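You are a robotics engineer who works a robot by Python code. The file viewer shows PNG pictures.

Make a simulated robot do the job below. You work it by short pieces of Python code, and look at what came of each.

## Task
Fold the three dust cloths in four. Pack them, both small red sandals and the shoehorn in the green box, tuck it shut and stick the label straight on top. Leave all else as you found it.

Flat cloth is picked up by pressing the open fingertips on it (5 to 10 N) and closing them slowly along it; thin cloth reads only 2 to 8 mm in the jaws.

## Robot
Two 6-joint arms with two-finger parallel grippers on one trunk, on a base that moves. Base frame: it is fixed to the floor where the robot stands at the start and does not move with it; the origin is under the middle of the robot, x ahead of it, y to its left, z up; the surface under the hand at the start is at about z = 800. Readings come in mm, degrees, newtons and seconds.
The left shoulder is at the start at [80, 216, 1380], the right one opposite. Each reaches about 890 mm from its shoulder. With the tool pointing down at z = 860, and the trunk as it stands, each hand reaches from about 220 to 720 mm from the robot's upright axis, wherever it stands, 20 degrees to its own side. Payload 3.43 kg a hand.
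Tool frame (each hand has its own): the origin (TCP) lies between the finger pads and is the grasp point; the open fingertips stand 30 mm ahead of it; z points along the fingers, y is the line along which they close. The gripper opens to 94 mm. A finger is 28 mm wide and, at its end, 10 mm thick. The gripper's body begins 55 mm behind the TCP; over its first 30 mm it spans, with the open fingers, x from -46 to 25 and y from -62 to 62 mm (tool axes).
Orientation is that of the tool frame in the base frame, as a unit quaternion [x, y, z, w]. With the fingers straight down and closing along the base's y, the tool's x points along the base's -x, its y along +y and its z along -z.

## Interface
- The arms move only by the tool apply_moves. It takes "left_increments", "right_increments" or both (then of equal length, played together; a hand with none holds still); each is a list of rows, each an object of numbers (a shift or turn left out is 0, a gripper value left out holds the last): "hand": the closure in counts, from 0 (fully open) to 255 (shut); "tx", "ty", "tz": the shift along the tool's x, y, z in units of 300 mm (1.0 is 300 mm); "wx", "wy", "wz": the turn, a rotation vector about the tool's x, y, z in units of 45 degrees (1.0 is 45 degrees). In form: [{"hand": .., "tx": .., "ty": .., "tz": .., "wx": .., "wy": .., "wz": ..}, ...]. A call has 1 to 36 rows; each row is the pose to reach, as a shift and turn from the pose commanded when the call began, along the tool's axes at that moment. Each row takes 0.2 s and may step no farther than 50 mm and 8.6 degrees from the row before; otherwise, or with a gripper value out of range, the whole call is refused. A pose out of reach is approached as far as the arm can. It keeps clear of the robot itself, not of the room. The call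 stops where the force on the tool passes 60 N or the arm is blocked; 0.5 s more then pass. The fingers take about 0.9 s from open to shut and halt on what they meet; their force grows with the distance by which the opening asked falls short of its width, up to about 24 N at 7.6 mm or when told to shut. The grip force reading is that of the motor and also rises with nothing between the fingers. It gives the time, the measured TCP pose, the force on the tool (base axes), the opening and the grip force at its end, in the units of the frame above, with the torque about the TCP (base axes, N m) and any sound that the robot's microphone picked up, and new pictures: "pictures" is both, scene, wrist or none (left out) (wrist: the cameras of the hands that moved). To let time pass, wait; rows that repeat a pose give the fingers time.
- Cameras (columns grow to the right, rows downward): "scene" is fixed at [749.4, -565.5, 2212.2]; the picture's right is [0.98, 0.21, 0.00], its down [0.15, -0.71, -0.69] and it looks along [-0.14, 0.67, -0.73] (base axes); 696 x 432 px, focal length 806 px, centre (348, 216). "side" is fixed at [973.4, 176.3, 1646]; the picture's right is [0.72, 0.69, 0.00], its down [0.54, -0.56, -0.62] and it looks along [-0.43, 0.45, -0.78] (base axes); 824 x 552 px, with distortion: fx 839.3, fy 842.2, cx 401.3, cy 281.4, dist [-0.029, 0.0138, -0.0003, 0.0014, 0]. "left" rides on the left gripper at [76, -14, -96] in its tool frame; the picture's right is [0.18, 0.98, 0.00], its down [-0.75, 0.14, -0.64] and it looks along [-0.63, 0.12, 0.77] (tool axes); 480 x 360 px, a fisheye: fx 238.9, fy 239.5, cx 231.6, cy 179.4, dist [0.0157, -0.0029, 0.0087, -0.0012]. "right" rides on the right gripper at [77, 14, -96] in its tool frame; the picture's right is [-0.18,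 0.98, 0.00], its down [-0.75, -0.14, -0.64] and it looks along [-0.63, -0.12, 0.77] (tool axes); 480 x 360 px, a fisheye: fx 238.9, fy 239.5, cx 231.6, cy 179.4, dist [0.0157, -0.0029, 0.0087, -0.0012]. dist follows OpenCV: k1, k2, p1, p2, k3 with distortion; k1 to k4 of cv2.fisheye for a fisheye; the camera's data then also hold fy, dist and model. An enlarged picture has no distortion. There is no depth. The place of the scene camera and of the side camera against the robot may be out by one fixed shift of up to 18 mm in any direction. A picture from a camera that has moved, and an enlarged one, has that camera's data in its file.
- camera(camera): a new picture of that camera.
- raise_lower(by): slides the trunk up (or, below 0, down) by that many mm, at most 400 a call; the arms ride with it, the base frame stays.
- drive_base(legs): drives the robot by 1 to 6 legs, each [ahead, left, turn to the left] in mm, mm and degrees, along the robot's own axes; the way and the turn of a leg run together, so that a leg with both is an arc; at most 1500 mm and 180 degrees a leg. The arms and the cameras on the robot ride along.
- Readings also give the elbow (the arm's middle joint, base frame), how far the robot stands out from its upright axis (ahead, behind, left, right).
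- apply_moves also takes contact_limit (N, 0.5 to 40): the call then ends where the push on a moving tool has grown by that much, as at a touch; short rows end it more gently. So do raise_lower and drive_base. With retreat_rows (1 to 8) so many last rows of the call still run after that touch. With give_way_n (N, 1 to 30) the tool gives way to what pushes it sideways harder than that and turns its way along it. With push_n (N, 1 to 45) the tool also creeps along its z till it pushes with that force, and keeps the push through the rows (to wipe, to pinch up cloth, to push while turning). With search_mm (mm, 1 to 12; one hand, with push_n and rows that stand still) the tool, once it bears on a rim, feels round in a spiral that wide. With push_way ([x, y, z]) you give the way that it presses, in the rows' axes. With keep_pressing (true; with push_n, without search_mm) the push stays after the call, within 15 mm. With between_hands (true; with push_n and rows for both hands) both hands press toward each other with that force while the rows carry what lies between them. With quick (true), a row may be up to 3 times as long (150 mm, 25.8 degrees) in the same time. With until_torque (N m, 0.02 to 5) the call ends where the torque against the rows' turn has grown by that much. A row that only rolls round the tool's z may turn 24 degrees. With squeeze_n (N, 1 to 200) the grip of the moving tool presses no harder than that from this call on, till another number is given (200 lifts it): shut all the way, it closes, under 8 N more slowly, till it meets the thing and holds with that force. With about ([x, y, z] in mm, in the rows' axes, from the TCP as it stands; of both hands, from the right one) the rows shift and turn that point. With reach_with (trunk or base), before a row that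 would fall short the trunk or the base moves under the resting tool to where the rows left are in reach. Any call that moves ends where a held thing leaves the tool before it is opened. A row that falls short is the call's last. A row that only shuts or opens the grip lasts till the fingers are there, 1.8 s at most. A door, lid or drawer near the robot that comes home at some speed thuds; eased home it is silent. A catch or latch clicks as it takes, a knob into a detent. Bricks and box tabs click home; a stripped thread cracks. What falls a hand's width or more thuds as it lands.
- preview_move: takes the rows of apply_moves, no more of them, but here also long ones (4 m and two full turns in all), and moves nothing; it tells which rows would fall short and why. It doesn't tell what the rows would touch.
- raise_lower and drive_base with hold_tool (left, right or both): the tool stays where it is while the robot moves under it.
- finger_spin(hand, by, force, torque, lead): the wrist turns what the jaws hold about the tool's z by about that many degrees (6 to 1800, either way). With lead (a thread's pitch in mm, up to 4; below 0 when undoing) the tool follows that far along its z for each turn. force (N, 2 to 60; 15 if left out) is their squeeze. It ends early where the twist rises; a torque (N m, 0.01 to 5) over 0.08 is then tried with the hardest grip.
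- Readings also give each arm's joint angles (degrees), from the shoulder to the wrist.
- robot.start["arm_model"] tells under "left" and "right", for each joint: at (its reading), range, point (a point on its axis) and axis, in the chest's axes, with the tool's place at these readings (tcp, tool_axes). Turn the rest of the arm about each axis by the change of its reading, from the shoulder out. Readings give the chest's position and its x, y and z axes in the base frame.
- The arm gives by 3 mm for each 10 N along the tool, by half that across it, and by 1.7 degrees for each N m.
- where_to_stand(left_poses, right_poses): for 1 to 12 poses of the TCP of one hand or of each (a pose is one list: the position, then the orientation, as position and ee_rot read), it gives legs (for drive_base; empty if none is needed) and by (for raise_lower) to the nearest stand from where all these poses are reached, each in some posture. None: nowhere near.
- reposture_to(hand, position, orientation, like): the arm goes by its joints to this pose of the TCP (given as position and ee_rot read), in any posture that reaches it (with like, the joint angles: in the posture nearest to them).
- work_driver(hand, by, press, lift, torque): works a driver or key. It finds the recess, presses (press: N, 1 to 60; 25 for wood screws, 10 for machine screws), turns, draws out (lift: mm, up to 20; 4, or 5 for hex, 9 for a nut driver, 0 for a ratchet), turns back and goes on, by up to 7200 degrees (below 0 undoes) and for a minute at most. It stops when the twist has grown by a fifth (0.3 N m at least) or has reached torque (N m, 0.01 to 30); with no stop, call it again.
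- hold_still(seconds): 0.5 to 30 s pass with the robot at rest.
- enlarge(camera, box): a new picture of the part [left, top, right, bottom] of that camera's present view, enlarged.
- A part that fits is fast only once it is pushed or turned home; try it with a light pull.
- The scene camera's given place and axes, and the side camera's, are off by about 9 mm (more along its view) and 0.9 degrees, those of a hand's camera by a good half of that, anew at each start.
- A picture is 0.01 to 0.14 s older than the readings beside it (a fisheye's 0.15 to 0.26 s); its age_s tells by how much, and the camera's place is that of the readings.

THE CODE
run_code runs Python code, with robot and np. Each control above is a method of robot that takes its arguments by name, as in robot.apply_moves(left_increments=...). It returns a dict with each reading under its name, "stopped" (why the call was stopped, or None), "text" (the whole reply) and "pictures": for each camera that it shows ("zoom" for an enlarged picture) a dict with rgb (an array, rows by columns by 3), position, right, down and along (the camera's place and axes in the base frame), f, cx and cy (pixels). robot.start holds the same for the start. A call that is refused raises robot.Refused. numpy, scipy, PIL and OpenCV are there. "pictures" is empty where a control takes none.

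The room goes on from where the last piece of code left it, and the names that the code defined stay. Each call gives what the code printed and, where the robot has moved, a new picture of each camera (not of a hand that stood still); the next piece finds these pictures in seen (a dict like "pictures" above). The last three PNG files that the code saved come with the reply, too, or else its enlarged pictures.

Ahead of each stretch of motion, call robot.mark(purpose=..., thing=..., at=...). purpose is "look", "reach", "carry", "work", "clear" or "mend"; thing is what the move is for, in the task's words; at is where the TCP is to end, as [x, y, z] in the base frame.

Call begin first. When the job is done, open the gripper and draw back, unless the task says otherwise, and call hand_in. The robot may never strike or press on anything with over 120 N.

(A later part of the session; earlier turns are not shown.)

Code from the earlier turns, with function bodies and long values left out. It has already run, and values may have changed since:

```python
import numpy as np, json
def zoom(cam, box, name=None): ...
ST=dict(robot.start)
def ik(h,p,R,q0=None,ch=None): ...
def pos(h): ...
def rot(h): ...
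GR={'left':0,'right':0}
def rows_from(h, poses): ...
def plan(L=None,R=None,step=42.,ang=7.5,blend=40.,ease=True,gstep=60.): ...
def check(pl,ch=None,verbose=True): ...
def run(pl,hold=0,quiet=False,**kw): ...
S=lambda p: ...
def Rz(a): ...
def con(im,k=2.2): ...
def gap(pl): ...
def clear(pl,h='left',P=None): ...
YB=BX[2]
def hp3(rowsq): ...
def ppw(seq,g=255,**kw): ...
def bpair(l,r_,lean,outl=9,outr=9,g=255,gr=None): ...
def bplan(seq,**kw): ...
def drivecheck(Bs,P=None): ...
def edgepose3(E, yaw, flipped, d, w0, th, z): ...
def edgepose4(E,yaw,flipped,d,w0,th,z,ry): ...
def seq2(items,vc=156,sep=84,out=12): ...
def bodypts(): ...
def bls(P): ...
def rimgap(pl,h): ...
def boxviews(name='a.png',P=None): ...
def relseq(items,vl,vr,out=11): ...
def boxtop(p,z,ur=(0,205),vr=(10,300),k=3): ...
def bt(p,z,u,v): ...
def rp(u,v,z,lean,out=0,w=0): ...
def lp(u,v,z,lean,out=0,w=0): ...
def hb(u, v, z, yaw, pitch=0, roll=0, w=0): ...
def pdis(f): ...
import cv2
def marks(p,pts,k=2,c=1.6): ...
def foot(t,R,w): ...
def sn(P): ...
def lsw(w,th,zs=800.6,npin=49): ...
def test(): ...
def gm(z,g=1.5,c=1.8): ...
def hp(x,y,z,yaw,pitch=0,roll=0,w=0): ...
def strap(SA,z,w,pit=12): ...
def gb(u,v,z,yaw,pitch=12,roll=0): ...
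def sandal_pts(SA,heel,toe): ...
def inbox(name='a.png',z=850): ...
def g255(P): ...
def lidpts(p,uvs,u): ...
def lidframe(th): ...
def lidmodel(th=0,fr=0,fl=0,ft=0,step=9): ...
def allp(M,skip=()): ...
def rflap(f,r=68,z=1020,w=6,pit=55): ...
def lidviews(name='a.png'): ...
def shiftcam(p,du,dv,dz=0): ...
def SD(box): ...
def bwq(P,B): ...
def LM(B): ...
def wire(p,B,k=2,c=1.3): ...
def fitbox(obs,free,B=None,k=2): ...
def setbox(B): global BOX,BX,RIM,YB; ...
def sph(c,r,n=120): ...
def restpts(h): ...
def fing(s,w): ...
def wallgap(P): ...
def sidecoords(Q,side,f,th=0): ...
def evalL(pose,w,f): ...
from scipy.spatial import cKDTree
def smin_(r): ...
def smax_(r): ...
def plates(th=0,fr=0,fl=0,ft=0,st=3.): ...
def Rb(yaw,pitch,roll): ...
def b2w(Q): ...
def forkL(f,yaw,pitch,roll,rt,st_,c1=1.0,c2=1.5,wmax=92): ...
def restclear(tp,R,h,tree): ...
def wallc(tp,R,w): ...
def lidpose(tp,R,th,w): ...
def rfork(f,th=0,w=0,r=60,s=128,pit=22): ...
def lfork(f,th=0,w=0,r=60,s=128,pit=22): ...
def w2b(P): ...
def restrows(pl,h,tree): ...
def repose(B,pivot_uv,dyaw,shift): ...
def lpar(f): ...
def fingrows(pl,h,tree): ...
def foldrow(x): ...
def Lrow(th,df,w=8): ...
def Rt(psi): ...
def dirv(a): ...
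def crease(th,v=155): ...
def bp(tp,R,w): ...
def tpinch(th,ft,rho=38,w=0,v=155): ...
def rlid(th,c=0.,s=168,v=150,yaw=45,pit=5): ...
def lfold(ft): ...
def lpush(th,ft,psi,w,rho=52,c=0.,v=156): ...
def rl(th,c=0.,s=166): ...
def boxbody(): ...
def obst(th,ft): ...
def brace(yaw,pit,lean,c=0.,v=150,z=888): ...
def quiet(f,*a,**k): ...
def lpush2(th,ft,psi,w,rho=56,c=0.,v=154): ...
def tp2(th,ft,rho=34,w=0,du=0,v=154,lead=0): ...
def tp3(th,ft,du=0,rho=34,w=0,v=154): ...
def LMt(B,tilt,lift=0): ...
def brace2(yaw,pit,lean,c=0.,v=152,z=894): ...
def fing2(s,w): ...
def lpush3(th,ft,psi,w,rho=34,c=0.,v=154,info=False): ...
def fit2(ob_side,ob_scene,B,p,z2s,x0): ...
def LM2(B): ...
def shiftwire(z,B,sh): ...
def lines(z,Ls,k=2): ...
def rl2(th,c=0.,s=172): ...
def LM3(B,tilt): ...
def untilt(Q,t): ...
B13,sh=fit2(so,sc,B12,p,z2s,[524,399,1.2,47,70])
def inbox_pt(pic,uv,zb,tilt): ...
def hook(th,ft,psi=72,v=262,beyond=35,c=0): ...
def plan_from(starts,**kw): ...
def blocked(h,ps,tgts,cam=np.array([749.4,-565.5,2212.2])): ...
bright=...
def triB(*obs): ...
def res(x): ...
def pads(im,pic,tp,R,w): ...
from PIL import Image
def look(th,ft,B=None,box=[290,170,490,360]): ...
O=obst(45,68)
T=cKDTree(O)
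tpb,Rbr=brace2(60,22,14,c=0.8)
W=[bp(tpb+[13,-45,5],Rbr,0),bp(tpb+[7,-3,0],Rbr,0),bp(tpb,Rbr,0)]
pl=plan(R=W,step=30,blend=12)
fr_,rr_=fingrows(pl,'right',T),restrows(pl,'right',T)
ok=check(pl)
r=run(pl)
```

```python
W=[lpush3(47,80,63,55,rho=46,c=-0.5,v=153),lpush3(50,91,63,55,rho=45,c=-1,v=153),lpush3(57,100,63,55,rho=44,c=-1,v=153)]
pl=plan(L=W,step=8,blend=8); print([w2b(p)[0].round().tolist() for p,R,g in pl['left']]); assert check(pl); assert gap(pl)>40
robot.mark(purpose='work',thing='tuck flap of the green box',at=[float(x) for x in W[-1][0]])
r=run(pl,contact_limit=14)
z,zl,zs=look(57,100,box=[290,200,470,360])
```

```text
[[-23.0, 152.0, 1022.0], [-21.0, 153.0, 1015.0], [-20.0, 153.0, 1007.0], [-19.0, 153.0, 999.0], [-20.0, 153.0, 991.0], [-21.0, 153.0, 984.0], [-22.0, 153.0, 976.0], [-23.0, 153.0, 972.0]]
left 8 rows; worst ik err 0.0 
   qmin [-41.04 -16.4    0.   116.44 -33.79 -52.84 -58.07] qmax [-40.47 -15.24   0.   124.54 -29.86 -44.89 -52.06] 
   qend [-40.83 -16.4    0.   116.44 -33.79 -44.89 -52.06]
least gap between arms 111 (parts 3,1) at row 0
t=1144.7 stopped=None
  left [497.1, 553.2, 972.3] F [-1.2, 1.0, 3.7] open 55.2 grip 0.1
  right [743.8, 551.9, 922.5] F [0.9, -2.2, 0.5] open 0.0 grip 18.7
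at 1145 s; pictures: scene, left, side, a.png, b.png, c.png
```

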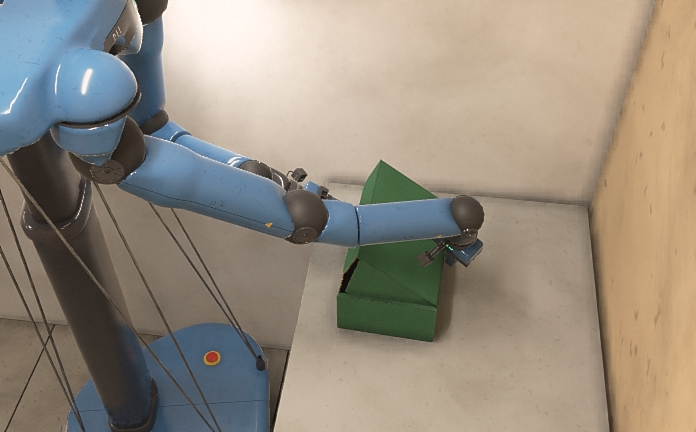

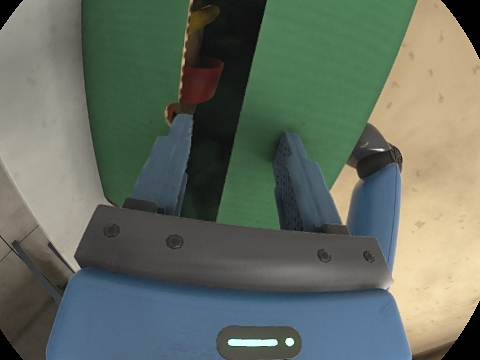

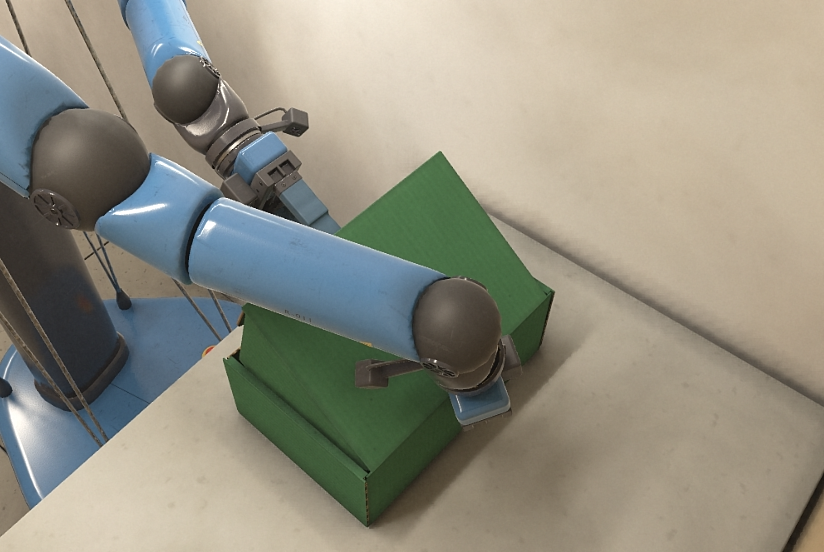

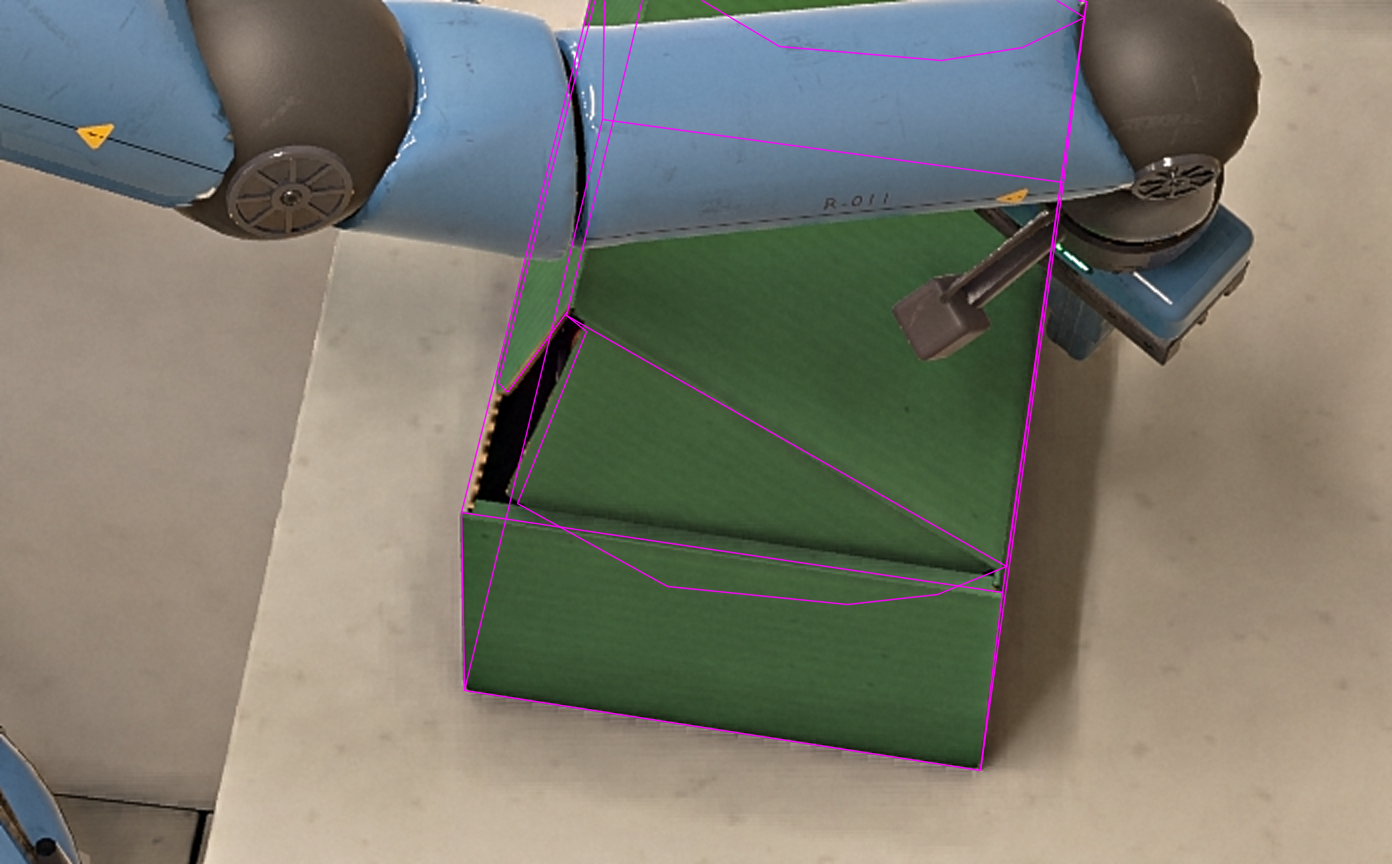

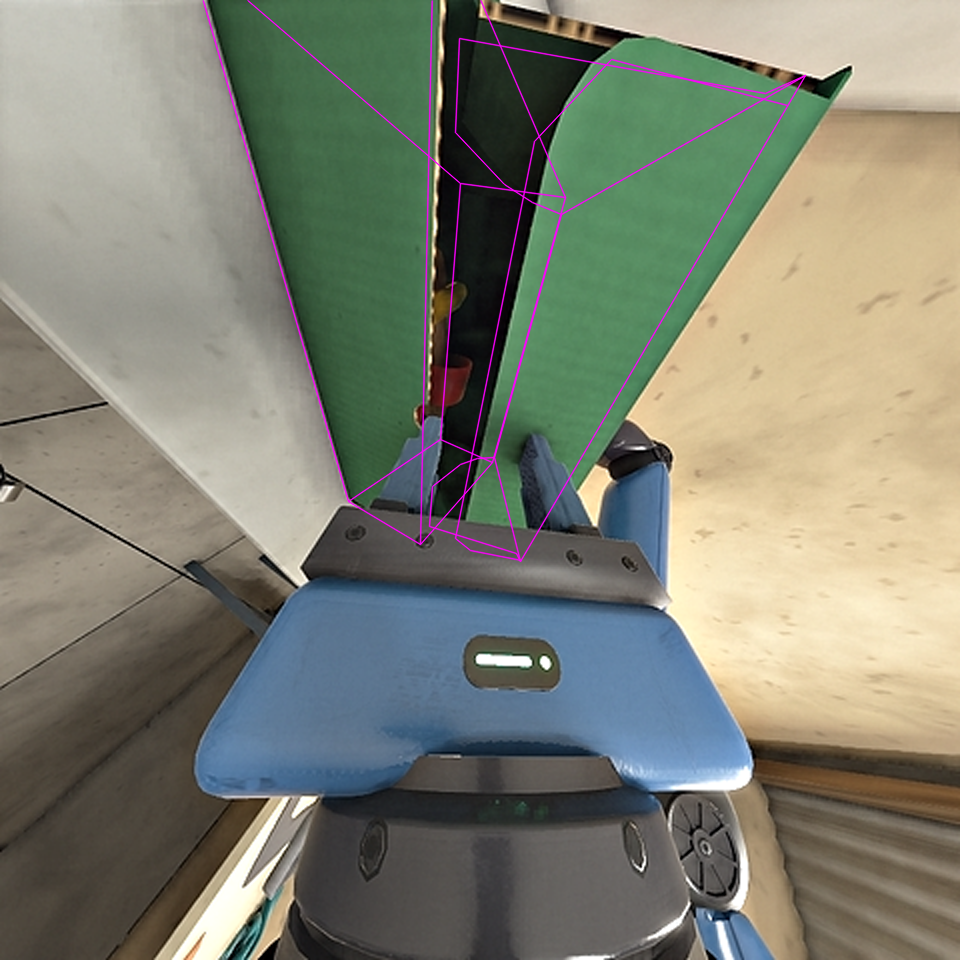

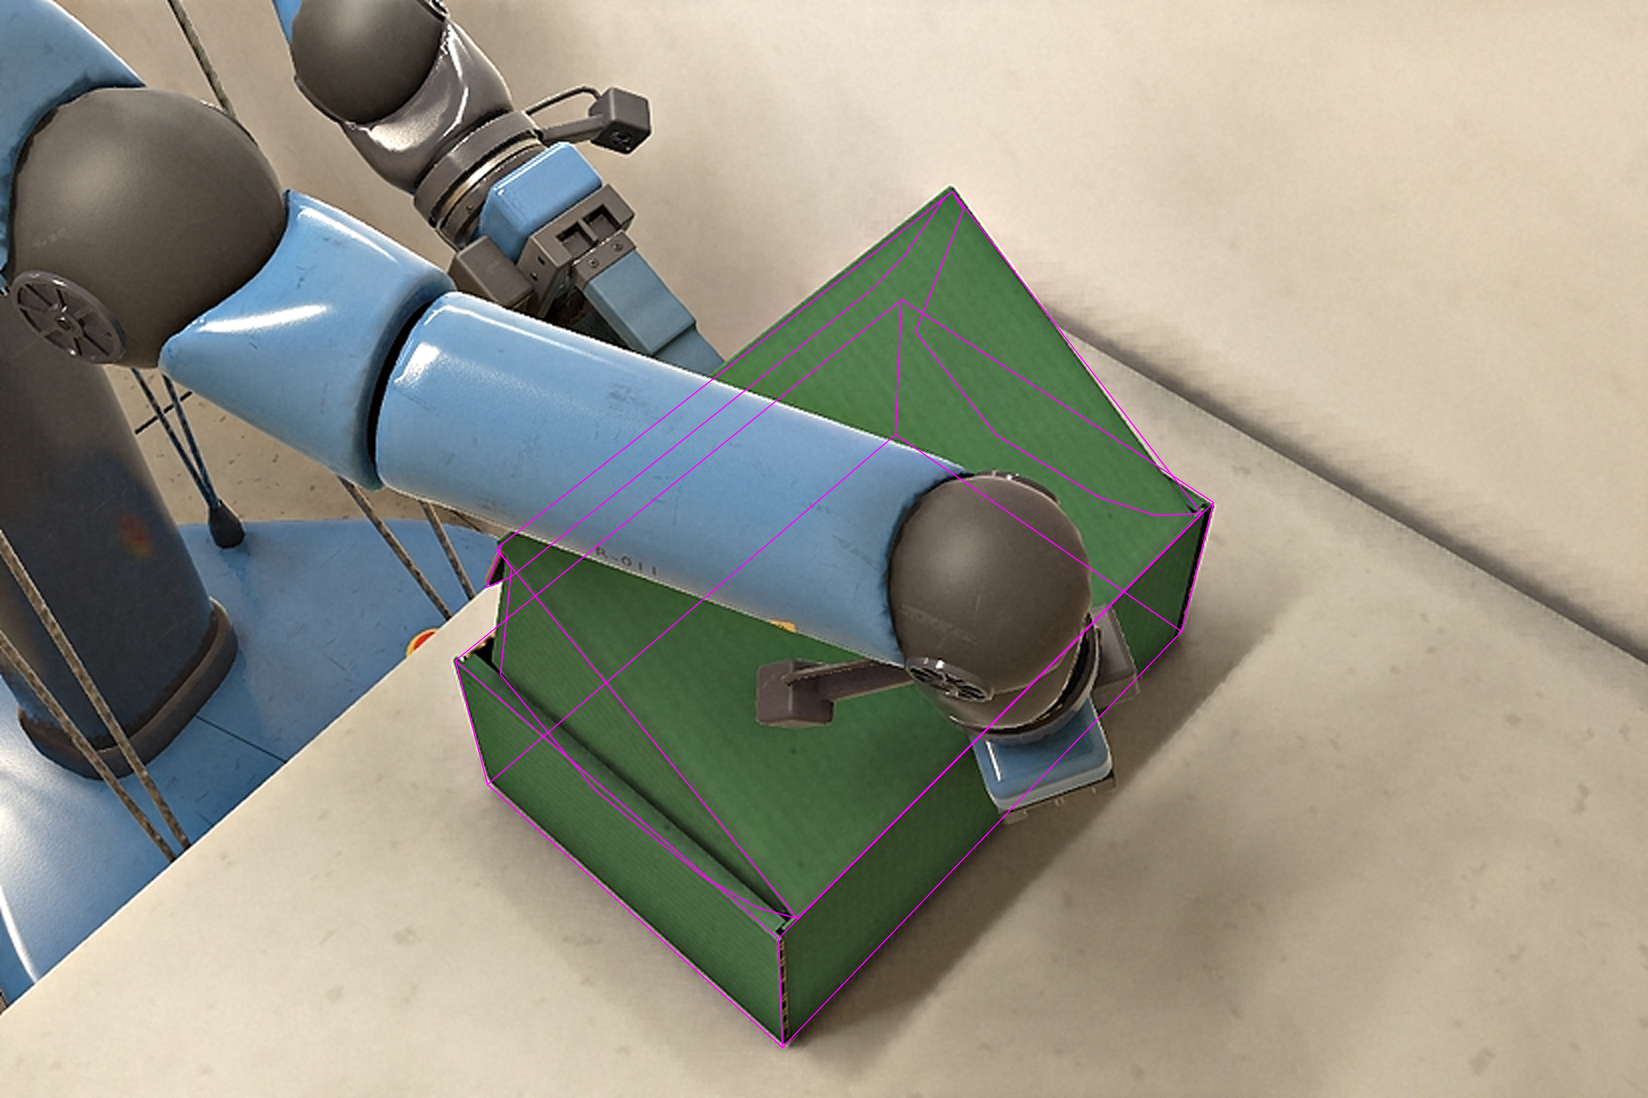

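```python
W=[lpush3(62.6,105,63,55,rho=43.5,c=-1,v=153),lpush3(66.5,105.8,63,55,rho=43,c=-1,v=153),lpush3(70.5,105,63,55,rho=42.5,c=-1,v=153),lpush3(75,102,63,55,rho=42,c=-1,v=153)]
pl=plan(L=W,step=8,blend=8); print([w2b(p)[0].round().tolist() for p,R,g in pl['left']]); assert check(pl); assert gap(pl)>40
robot.mark(purpose='work',thing='tuck flap of the green box',at=[float(x) for x in W[-1][0]])
r=run(pl,contact_limit=12)
z,zl,zs=look(75,102,box=[290,200,470,360])
```

```text
[[-24.0, 154.0, 969.0], [-25.0, 153.0, 961.0], [-27.0, 153.0, 954.0], [-28.0, 153.0, 946.0], [-30.0, 153.0, 939.0], [-32.0, 153.0, 932.0], [-34.0, 153.0, 924.0], [-36.0, 153.0, 917.0], [-37.0, 153.0, 913.0]]
left 9 rows; worst ik err 0.0 
   qmin [-42.27 -17.98   0.   107.09 -43.02 -43.63 -51.35] qmax [-40.76 -16.78   0.   115.87 -34.38 -37.2  -40.02] 
   qend [-42.27 -17.98   0.   107.09 -43.02 -37.2  -40.02]
least gap between arms 138 (parts 3,1) at row 0
t=1148.2 stopped=None
  left [484.0, 551.6, 916.2] F [-4.2, 1.7, 7.5] open 55.8 grip 1.9
  right [743.7, 551.9, 922.5] F [1.8, -1.7, -0.4] open 0.0 grip 18.8
at 1148 s; pictures: scene, left, side, a.png, b.png, c.png
```

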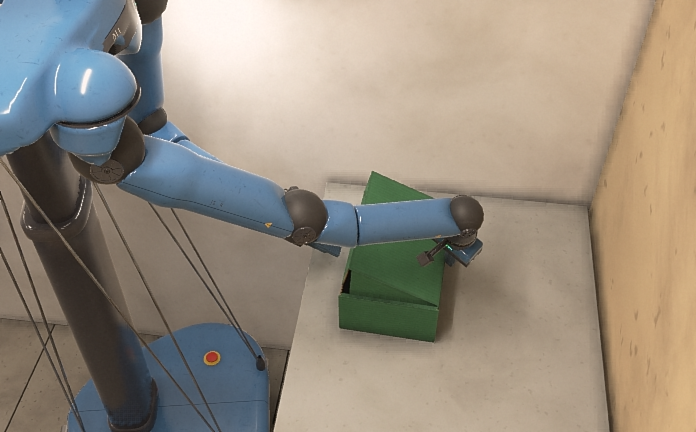

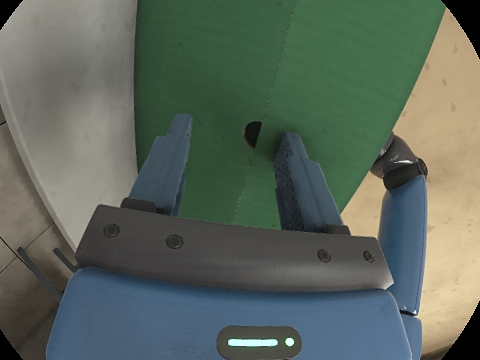

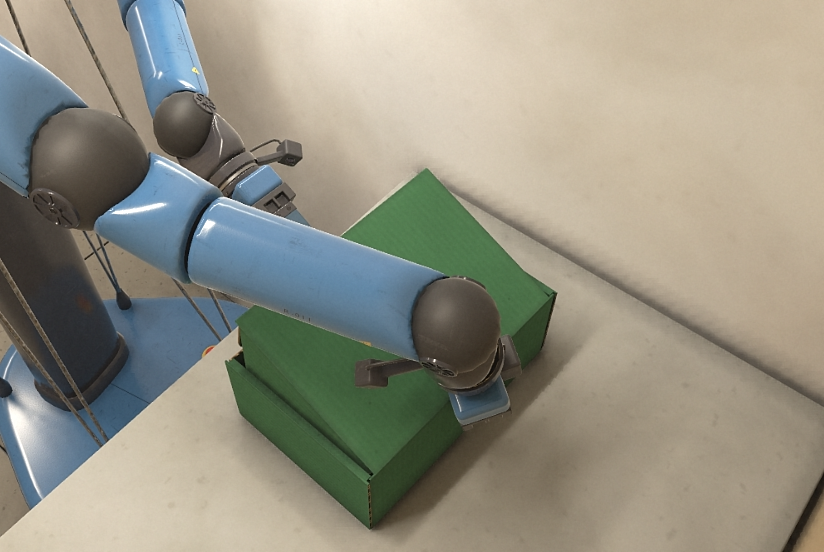

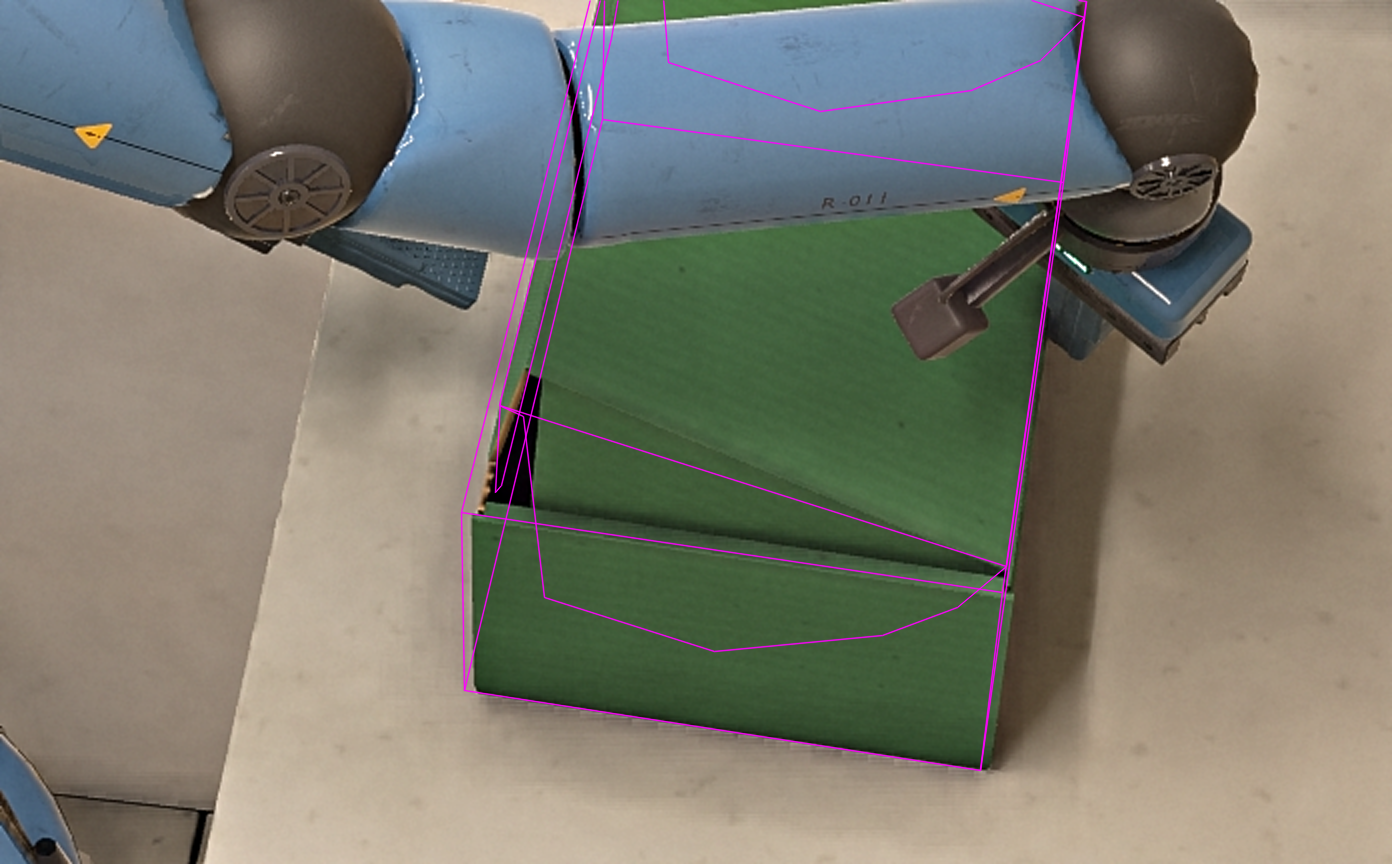

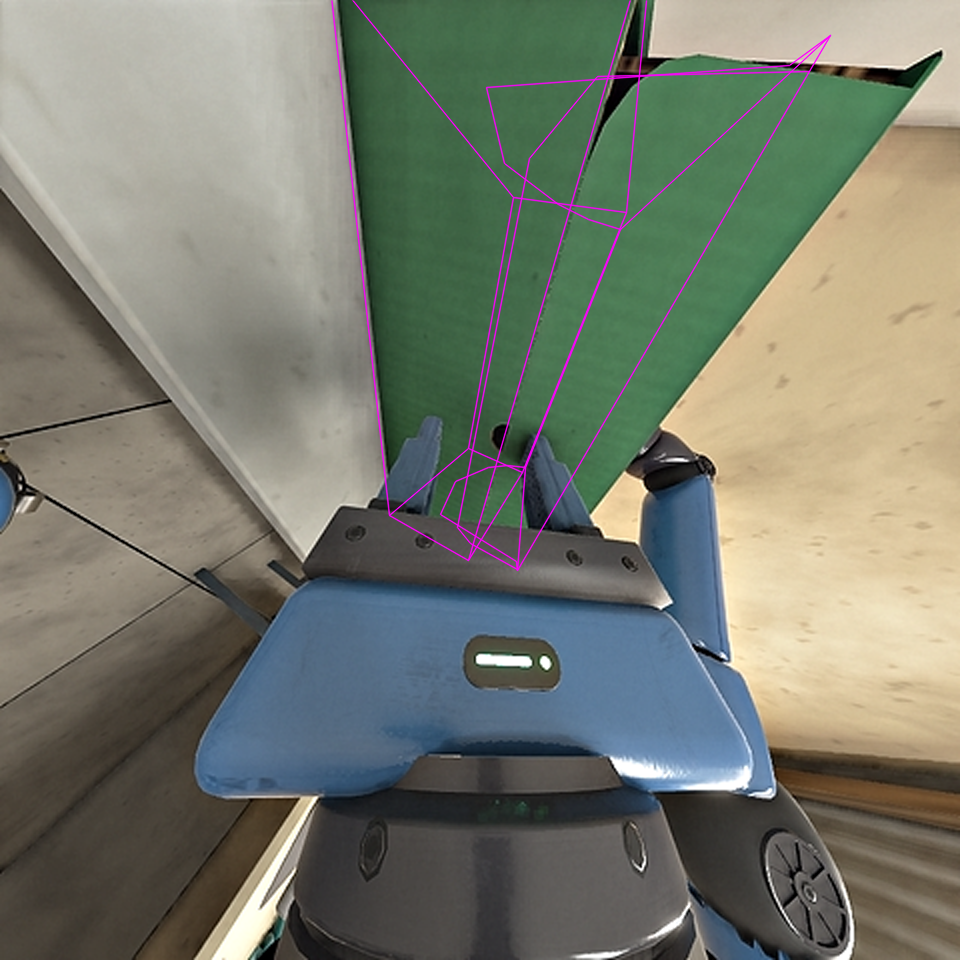

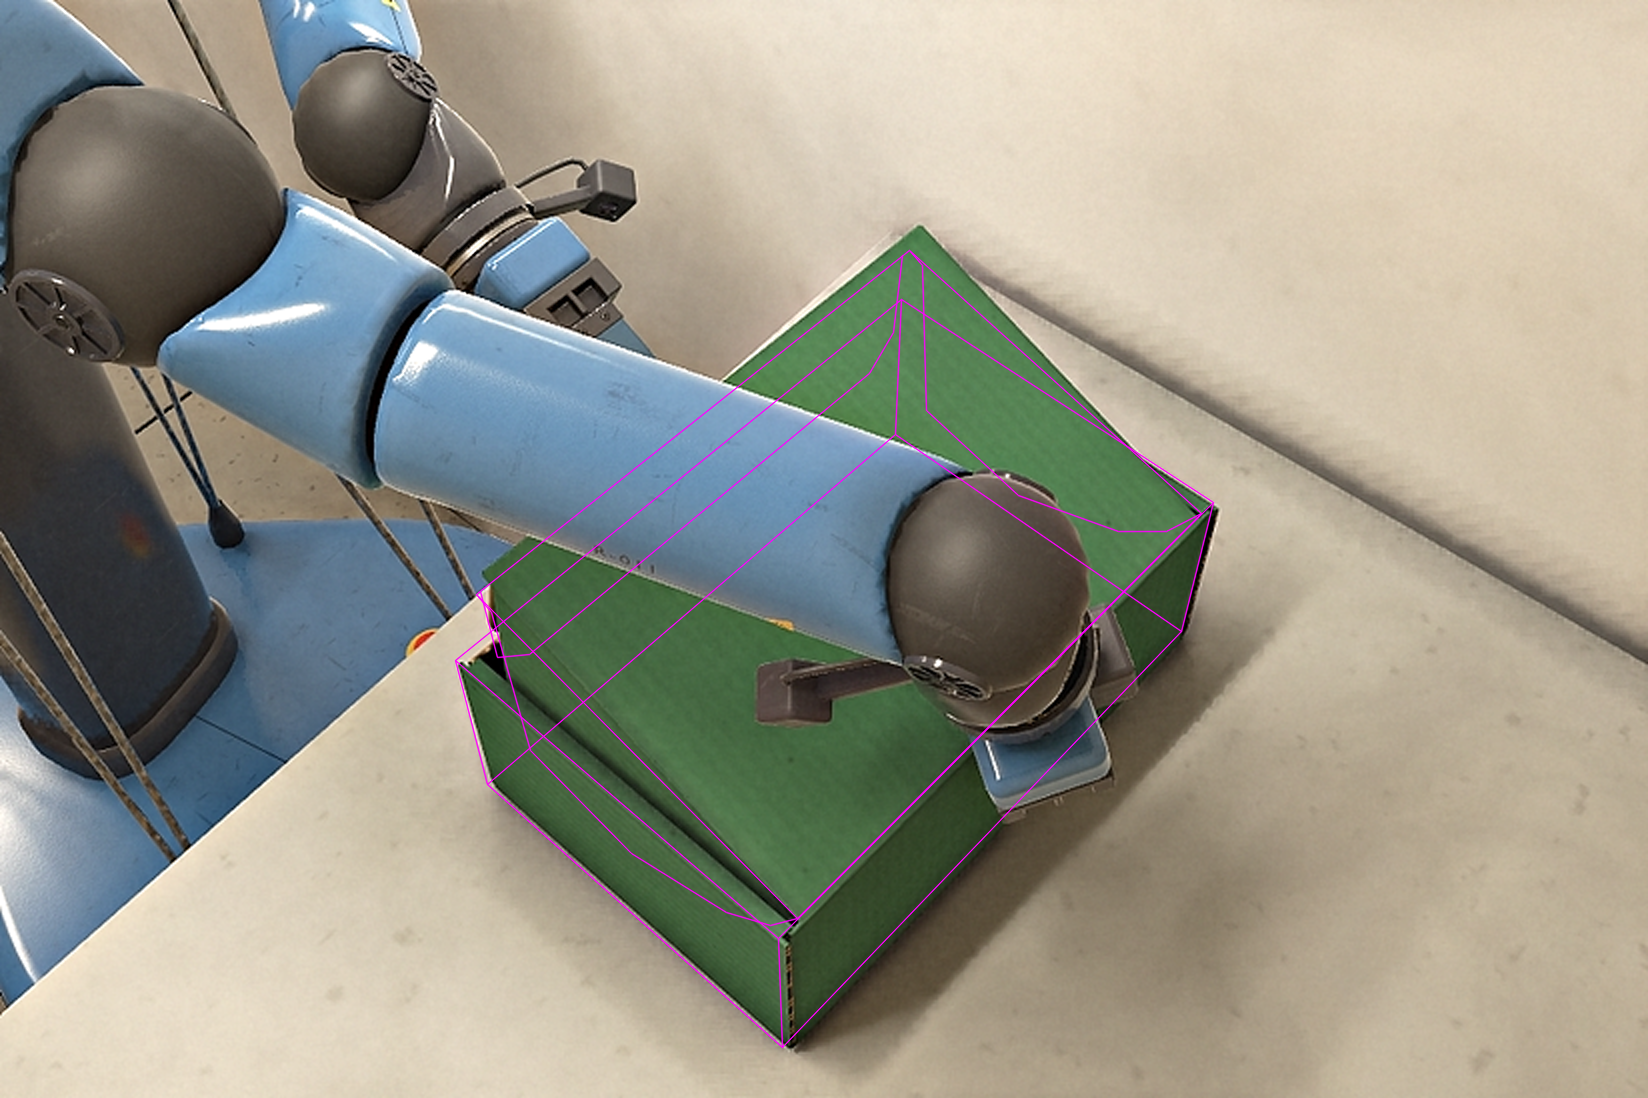

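```python
z1=zoom('left',[200,70,330,200]); Image.fromarray(bright(z1,0.8,2) if False else cv2.resize(con(z1['rgb'],1.3),None,fx=2,fy=2,interpolation=cv2.INTER_CUBIC)).save('a.png')
z2=zoom('scene',[325,262,375,305]); Image.fromarray(cv2.resize(con(z2['rgb'],1.3),None,fx=2,fy=2,interpolation=cv2.INTER_CUBIC)).save('b.png')
z3=zoom('left',[240,0,380,110]); Image.fromarray(cv2.resize(con(z3['rgb'],1.3),None,fx=2,fy=2,interpolation=cv2.INTER_CUBIC)).save('c.png')
```

```text
at 1148 s; pictures: a.png, b.png, c.png
```

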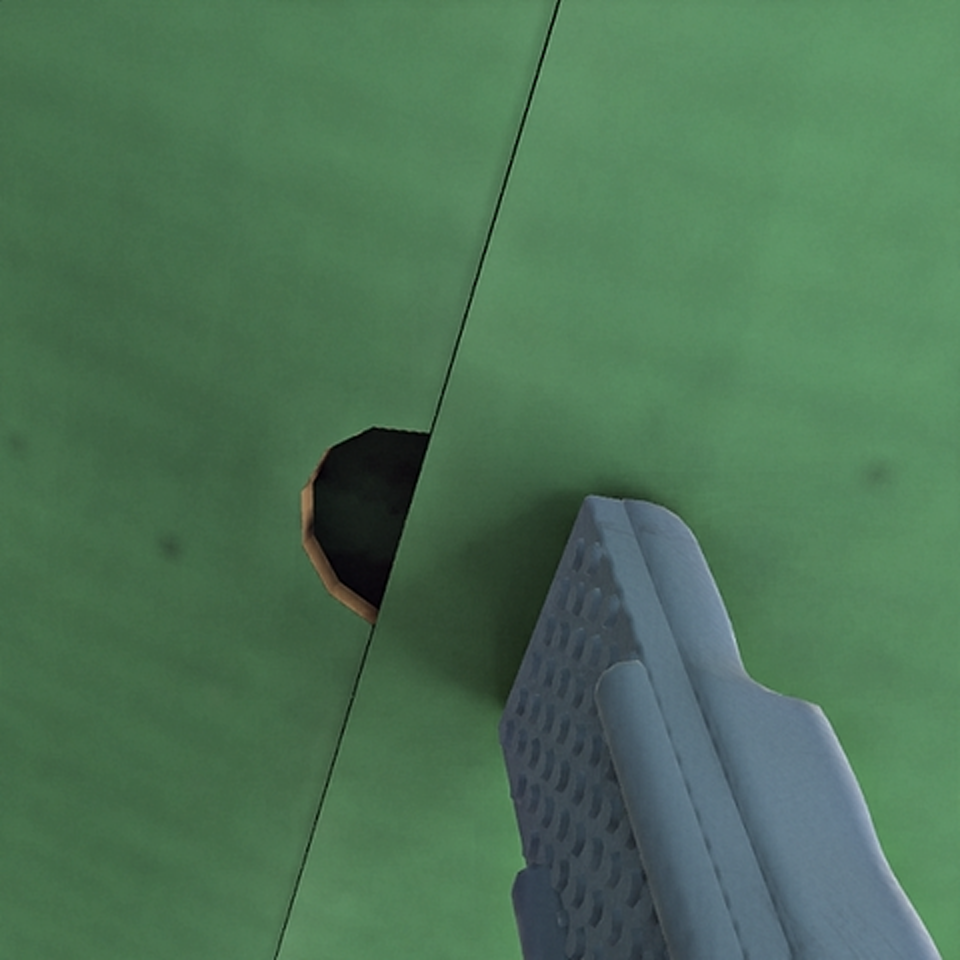

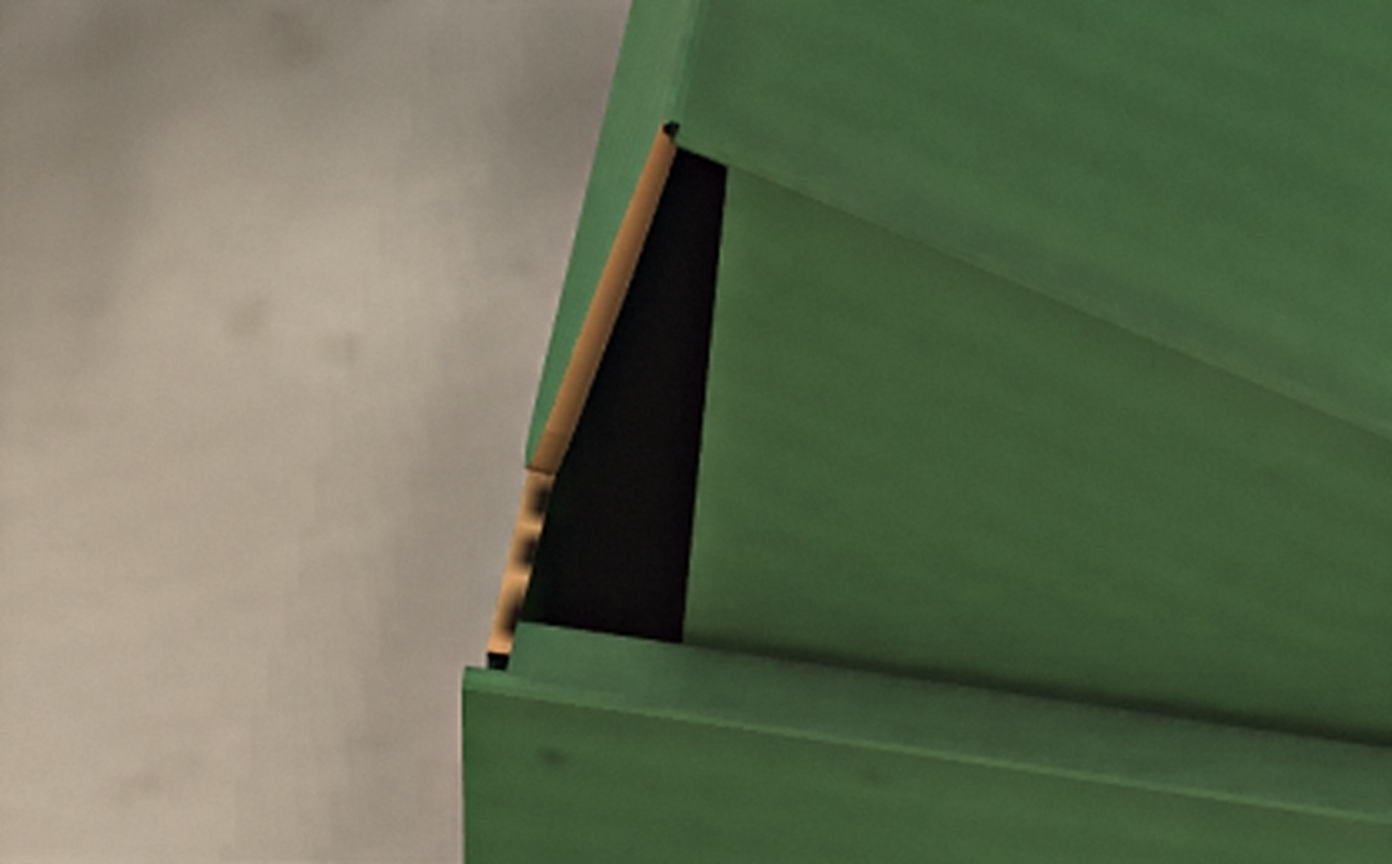

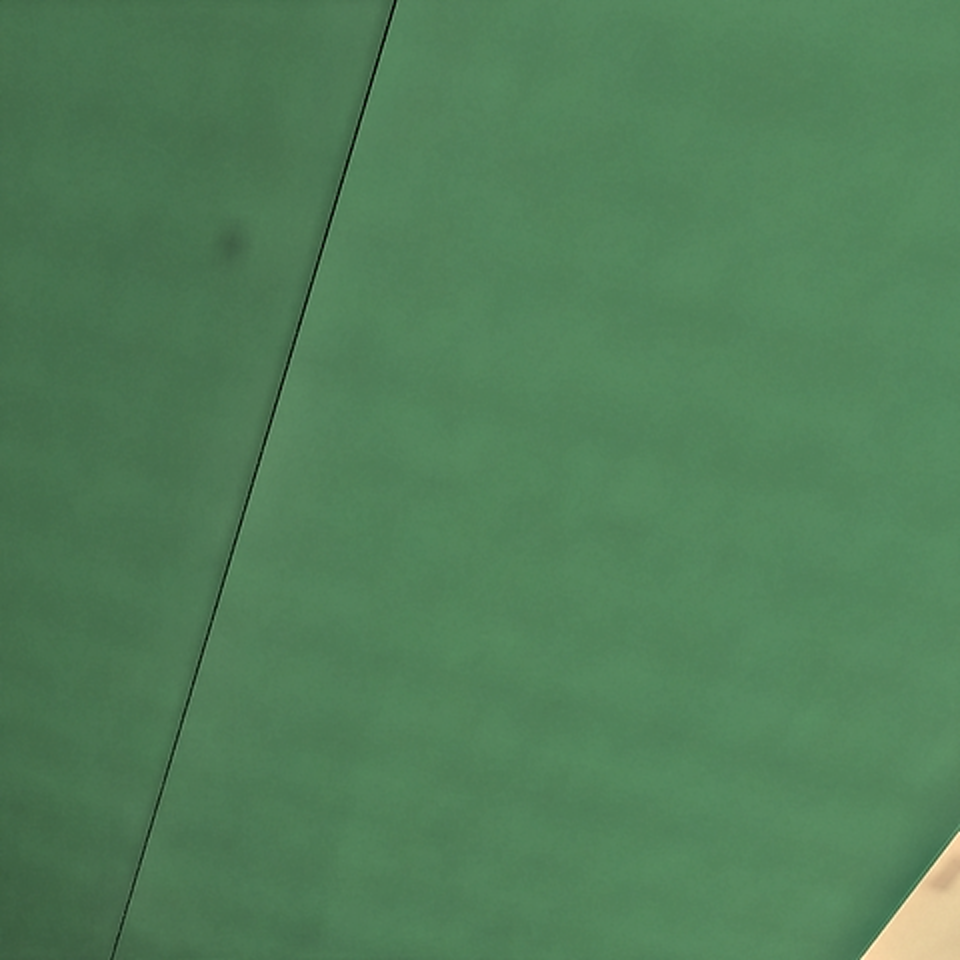

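```python
print(r['text'][:1500])
print(W[-1][0], pos('left'))
```

```text
clock: 1148.2
left_position: [484.0, 551.6, 916.2]
left_ee_rot: [0.595, 0.608, 0.377, 0.366]
left_force: [-4.2, 1.7, 7.5]
left_wrist_torque: [-0.06, -0.24, -0.39]
left_opening: 55.8
left_grip_force: 1.9
left_joint angles: [-42.7, -17.9, 0.0, 107.3, -44.1, -37.7, -39.1]
left_elbow: [19.0, 692.0, 1048.0]
right_position: [743.7, 551.9, 922.5]
right_ee_rot: [-0.481, 0.861, 0.154, 0.06]
right_force: [1.8, -1.7, -0.4]
right_wrist_torque: [0.42, -0.06, -0.29]
right_opening: 0.0
right_grip_force: 18.8
right_joint angles: [-8.2, 46.8, 0.0, 37.8, 18.7, -79.7, -37.1]
right_elbow: [468.0, 359.0, 1183.0]
left joints allow a turn about the tool's z of: [130.0, -210.0]
trunk travel left (down, up): [-736.0, 104.0]
robot x, y, heading: [70.4, 427.2, 15.7]
stands out: [730.0, 370.0, 370.0, 370.0]
chest position: [67.2, 427.7, 1404.2]
chest axes: [[0.9628, 0.2701, 0.0008], [-0.2701, 0.9628, -0.0002], [-0.0008, 0.0, 1.0]]
stops so far: 2, the hardest at 66 N
[484.08 552.35 913.18] [484.  551.6 916.2]
at 1148 s; pictures: none, as the robot has not moved
```

```python
B14=dict(B13); B14.update(x=B13['x']+4.2,yaw=B13['yaw']+0.2,th=68.5,ft=98); setbox(B14)
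p,R=pos('left'),rot('left'); U=w2b(p+fing2(1,55.8)@R.T+30*R[:,2]); print('upper finger front/lowest',U[np.argmax(U[:,0])].round(1),U[np.argmin(U[:,2])].round(1))
du=Rz(YB)[:,0]
pl={'left':[(p+du*a+[0,0,b],R,GR['left']) for a,b in [(1.5,2),(4,3),(8,2.5)]]}
robot.mark(purpose='work',thing='tuck flap of the green box',at=[float(x) for x in pl['left'][-1][0]])
r=run(pl,contact_limit=12)
z1=zoom('left',[200,70,330,200]); Image.fromarray(con(z1['rgb'],1.3)).save('a.png')
z2=zoom('scene',[325,262,375,305]); Image.fromarray(con(z2['rgb'],1.3)).save('b.png')
```

```text
upper finger front/lowest [  3.4 138.5 936.6] [ -1.1 138.6 927.7]
t=1149.3 stopped=None
  left [492.6, 552.0, 915.5] F [-2.7, 0.7, 0.8] open 54.9 grip 0.2
  right [744.1, 551.9, 922.4] F [1.5, -1.4, 0.1] open 0.0 grip 19.0
at 1149 s; pictures: scene, left, side, a.png, b.png
```

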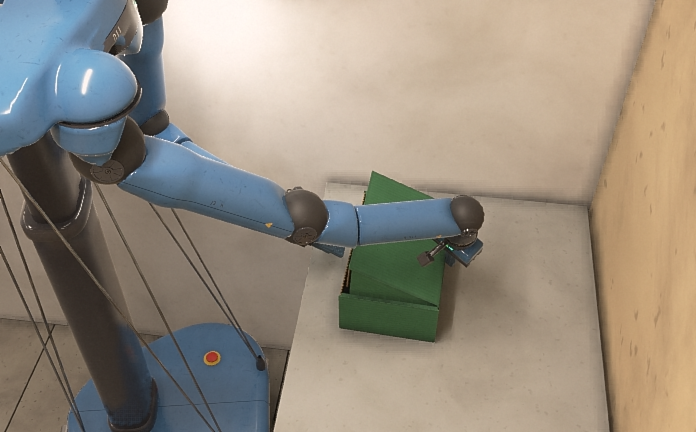

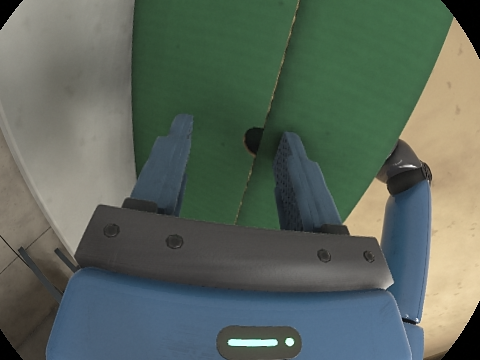

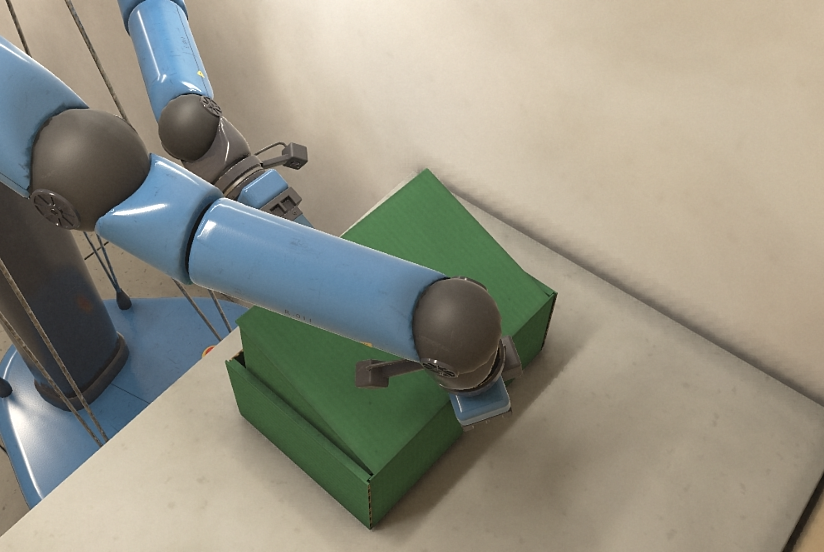

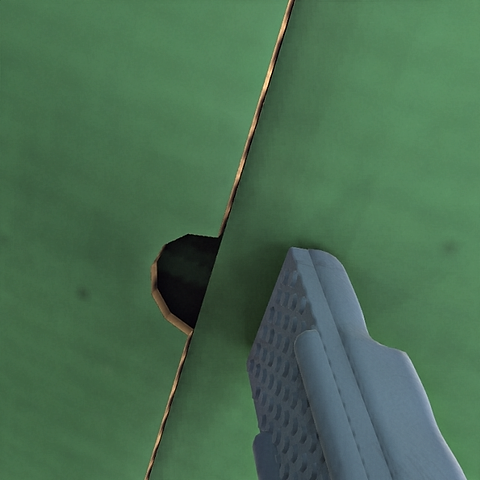

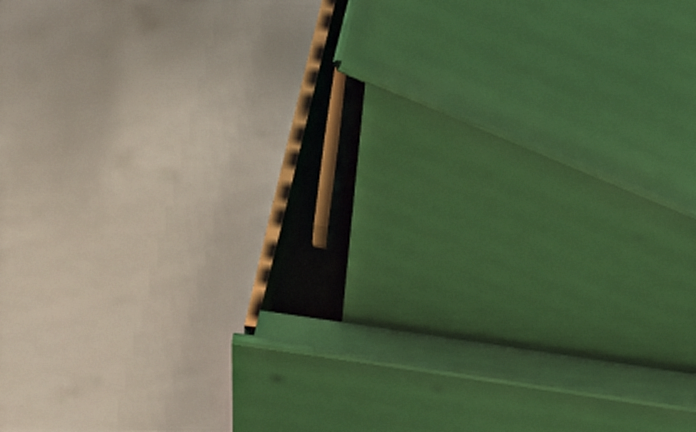

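```python
p,R=pos('left'),rot('left')
pl={'left':[(p+du*a+[0,0,b],R,GR['left']) for a,b in [(0,-4),(-0.5,-9),(-1.5,-14)]]}
robot.mark(purpose='work',thing='tuck flap of the green box',at=[float(x) for x in pl['left'][-1][0]])
r=run(pl,contact_limit=9)
z1=zoom('left',[200,70,330,200]); Image.fromarray(con(z1['rgb'],1.3)).save('a.png')
z2=zoom('scene',[325,262,375,305]); Image.fromarray(con(z2['rgb'],1.3)).save('b.png')
B=dict(B14); B.update(th=72.5,ft=107); z=S(zoom('scene',[290,200,470,360])); Image.fromarray(shiftwire(z,B,sh)).save('c.png')
```

```text
t=1150.3 stopped=None
  left [490.9, 551.9, 902.4] F [-1.7, -0.4, 3.2] open 55.2 grip 0.1
  right [744.1, 551.9, 922.4] F [1.7, -1.5, -0.1] open 0.0 grip 19.1
at 1150 s; pictures: scene, left, side, a.png, b.png, c.png
```

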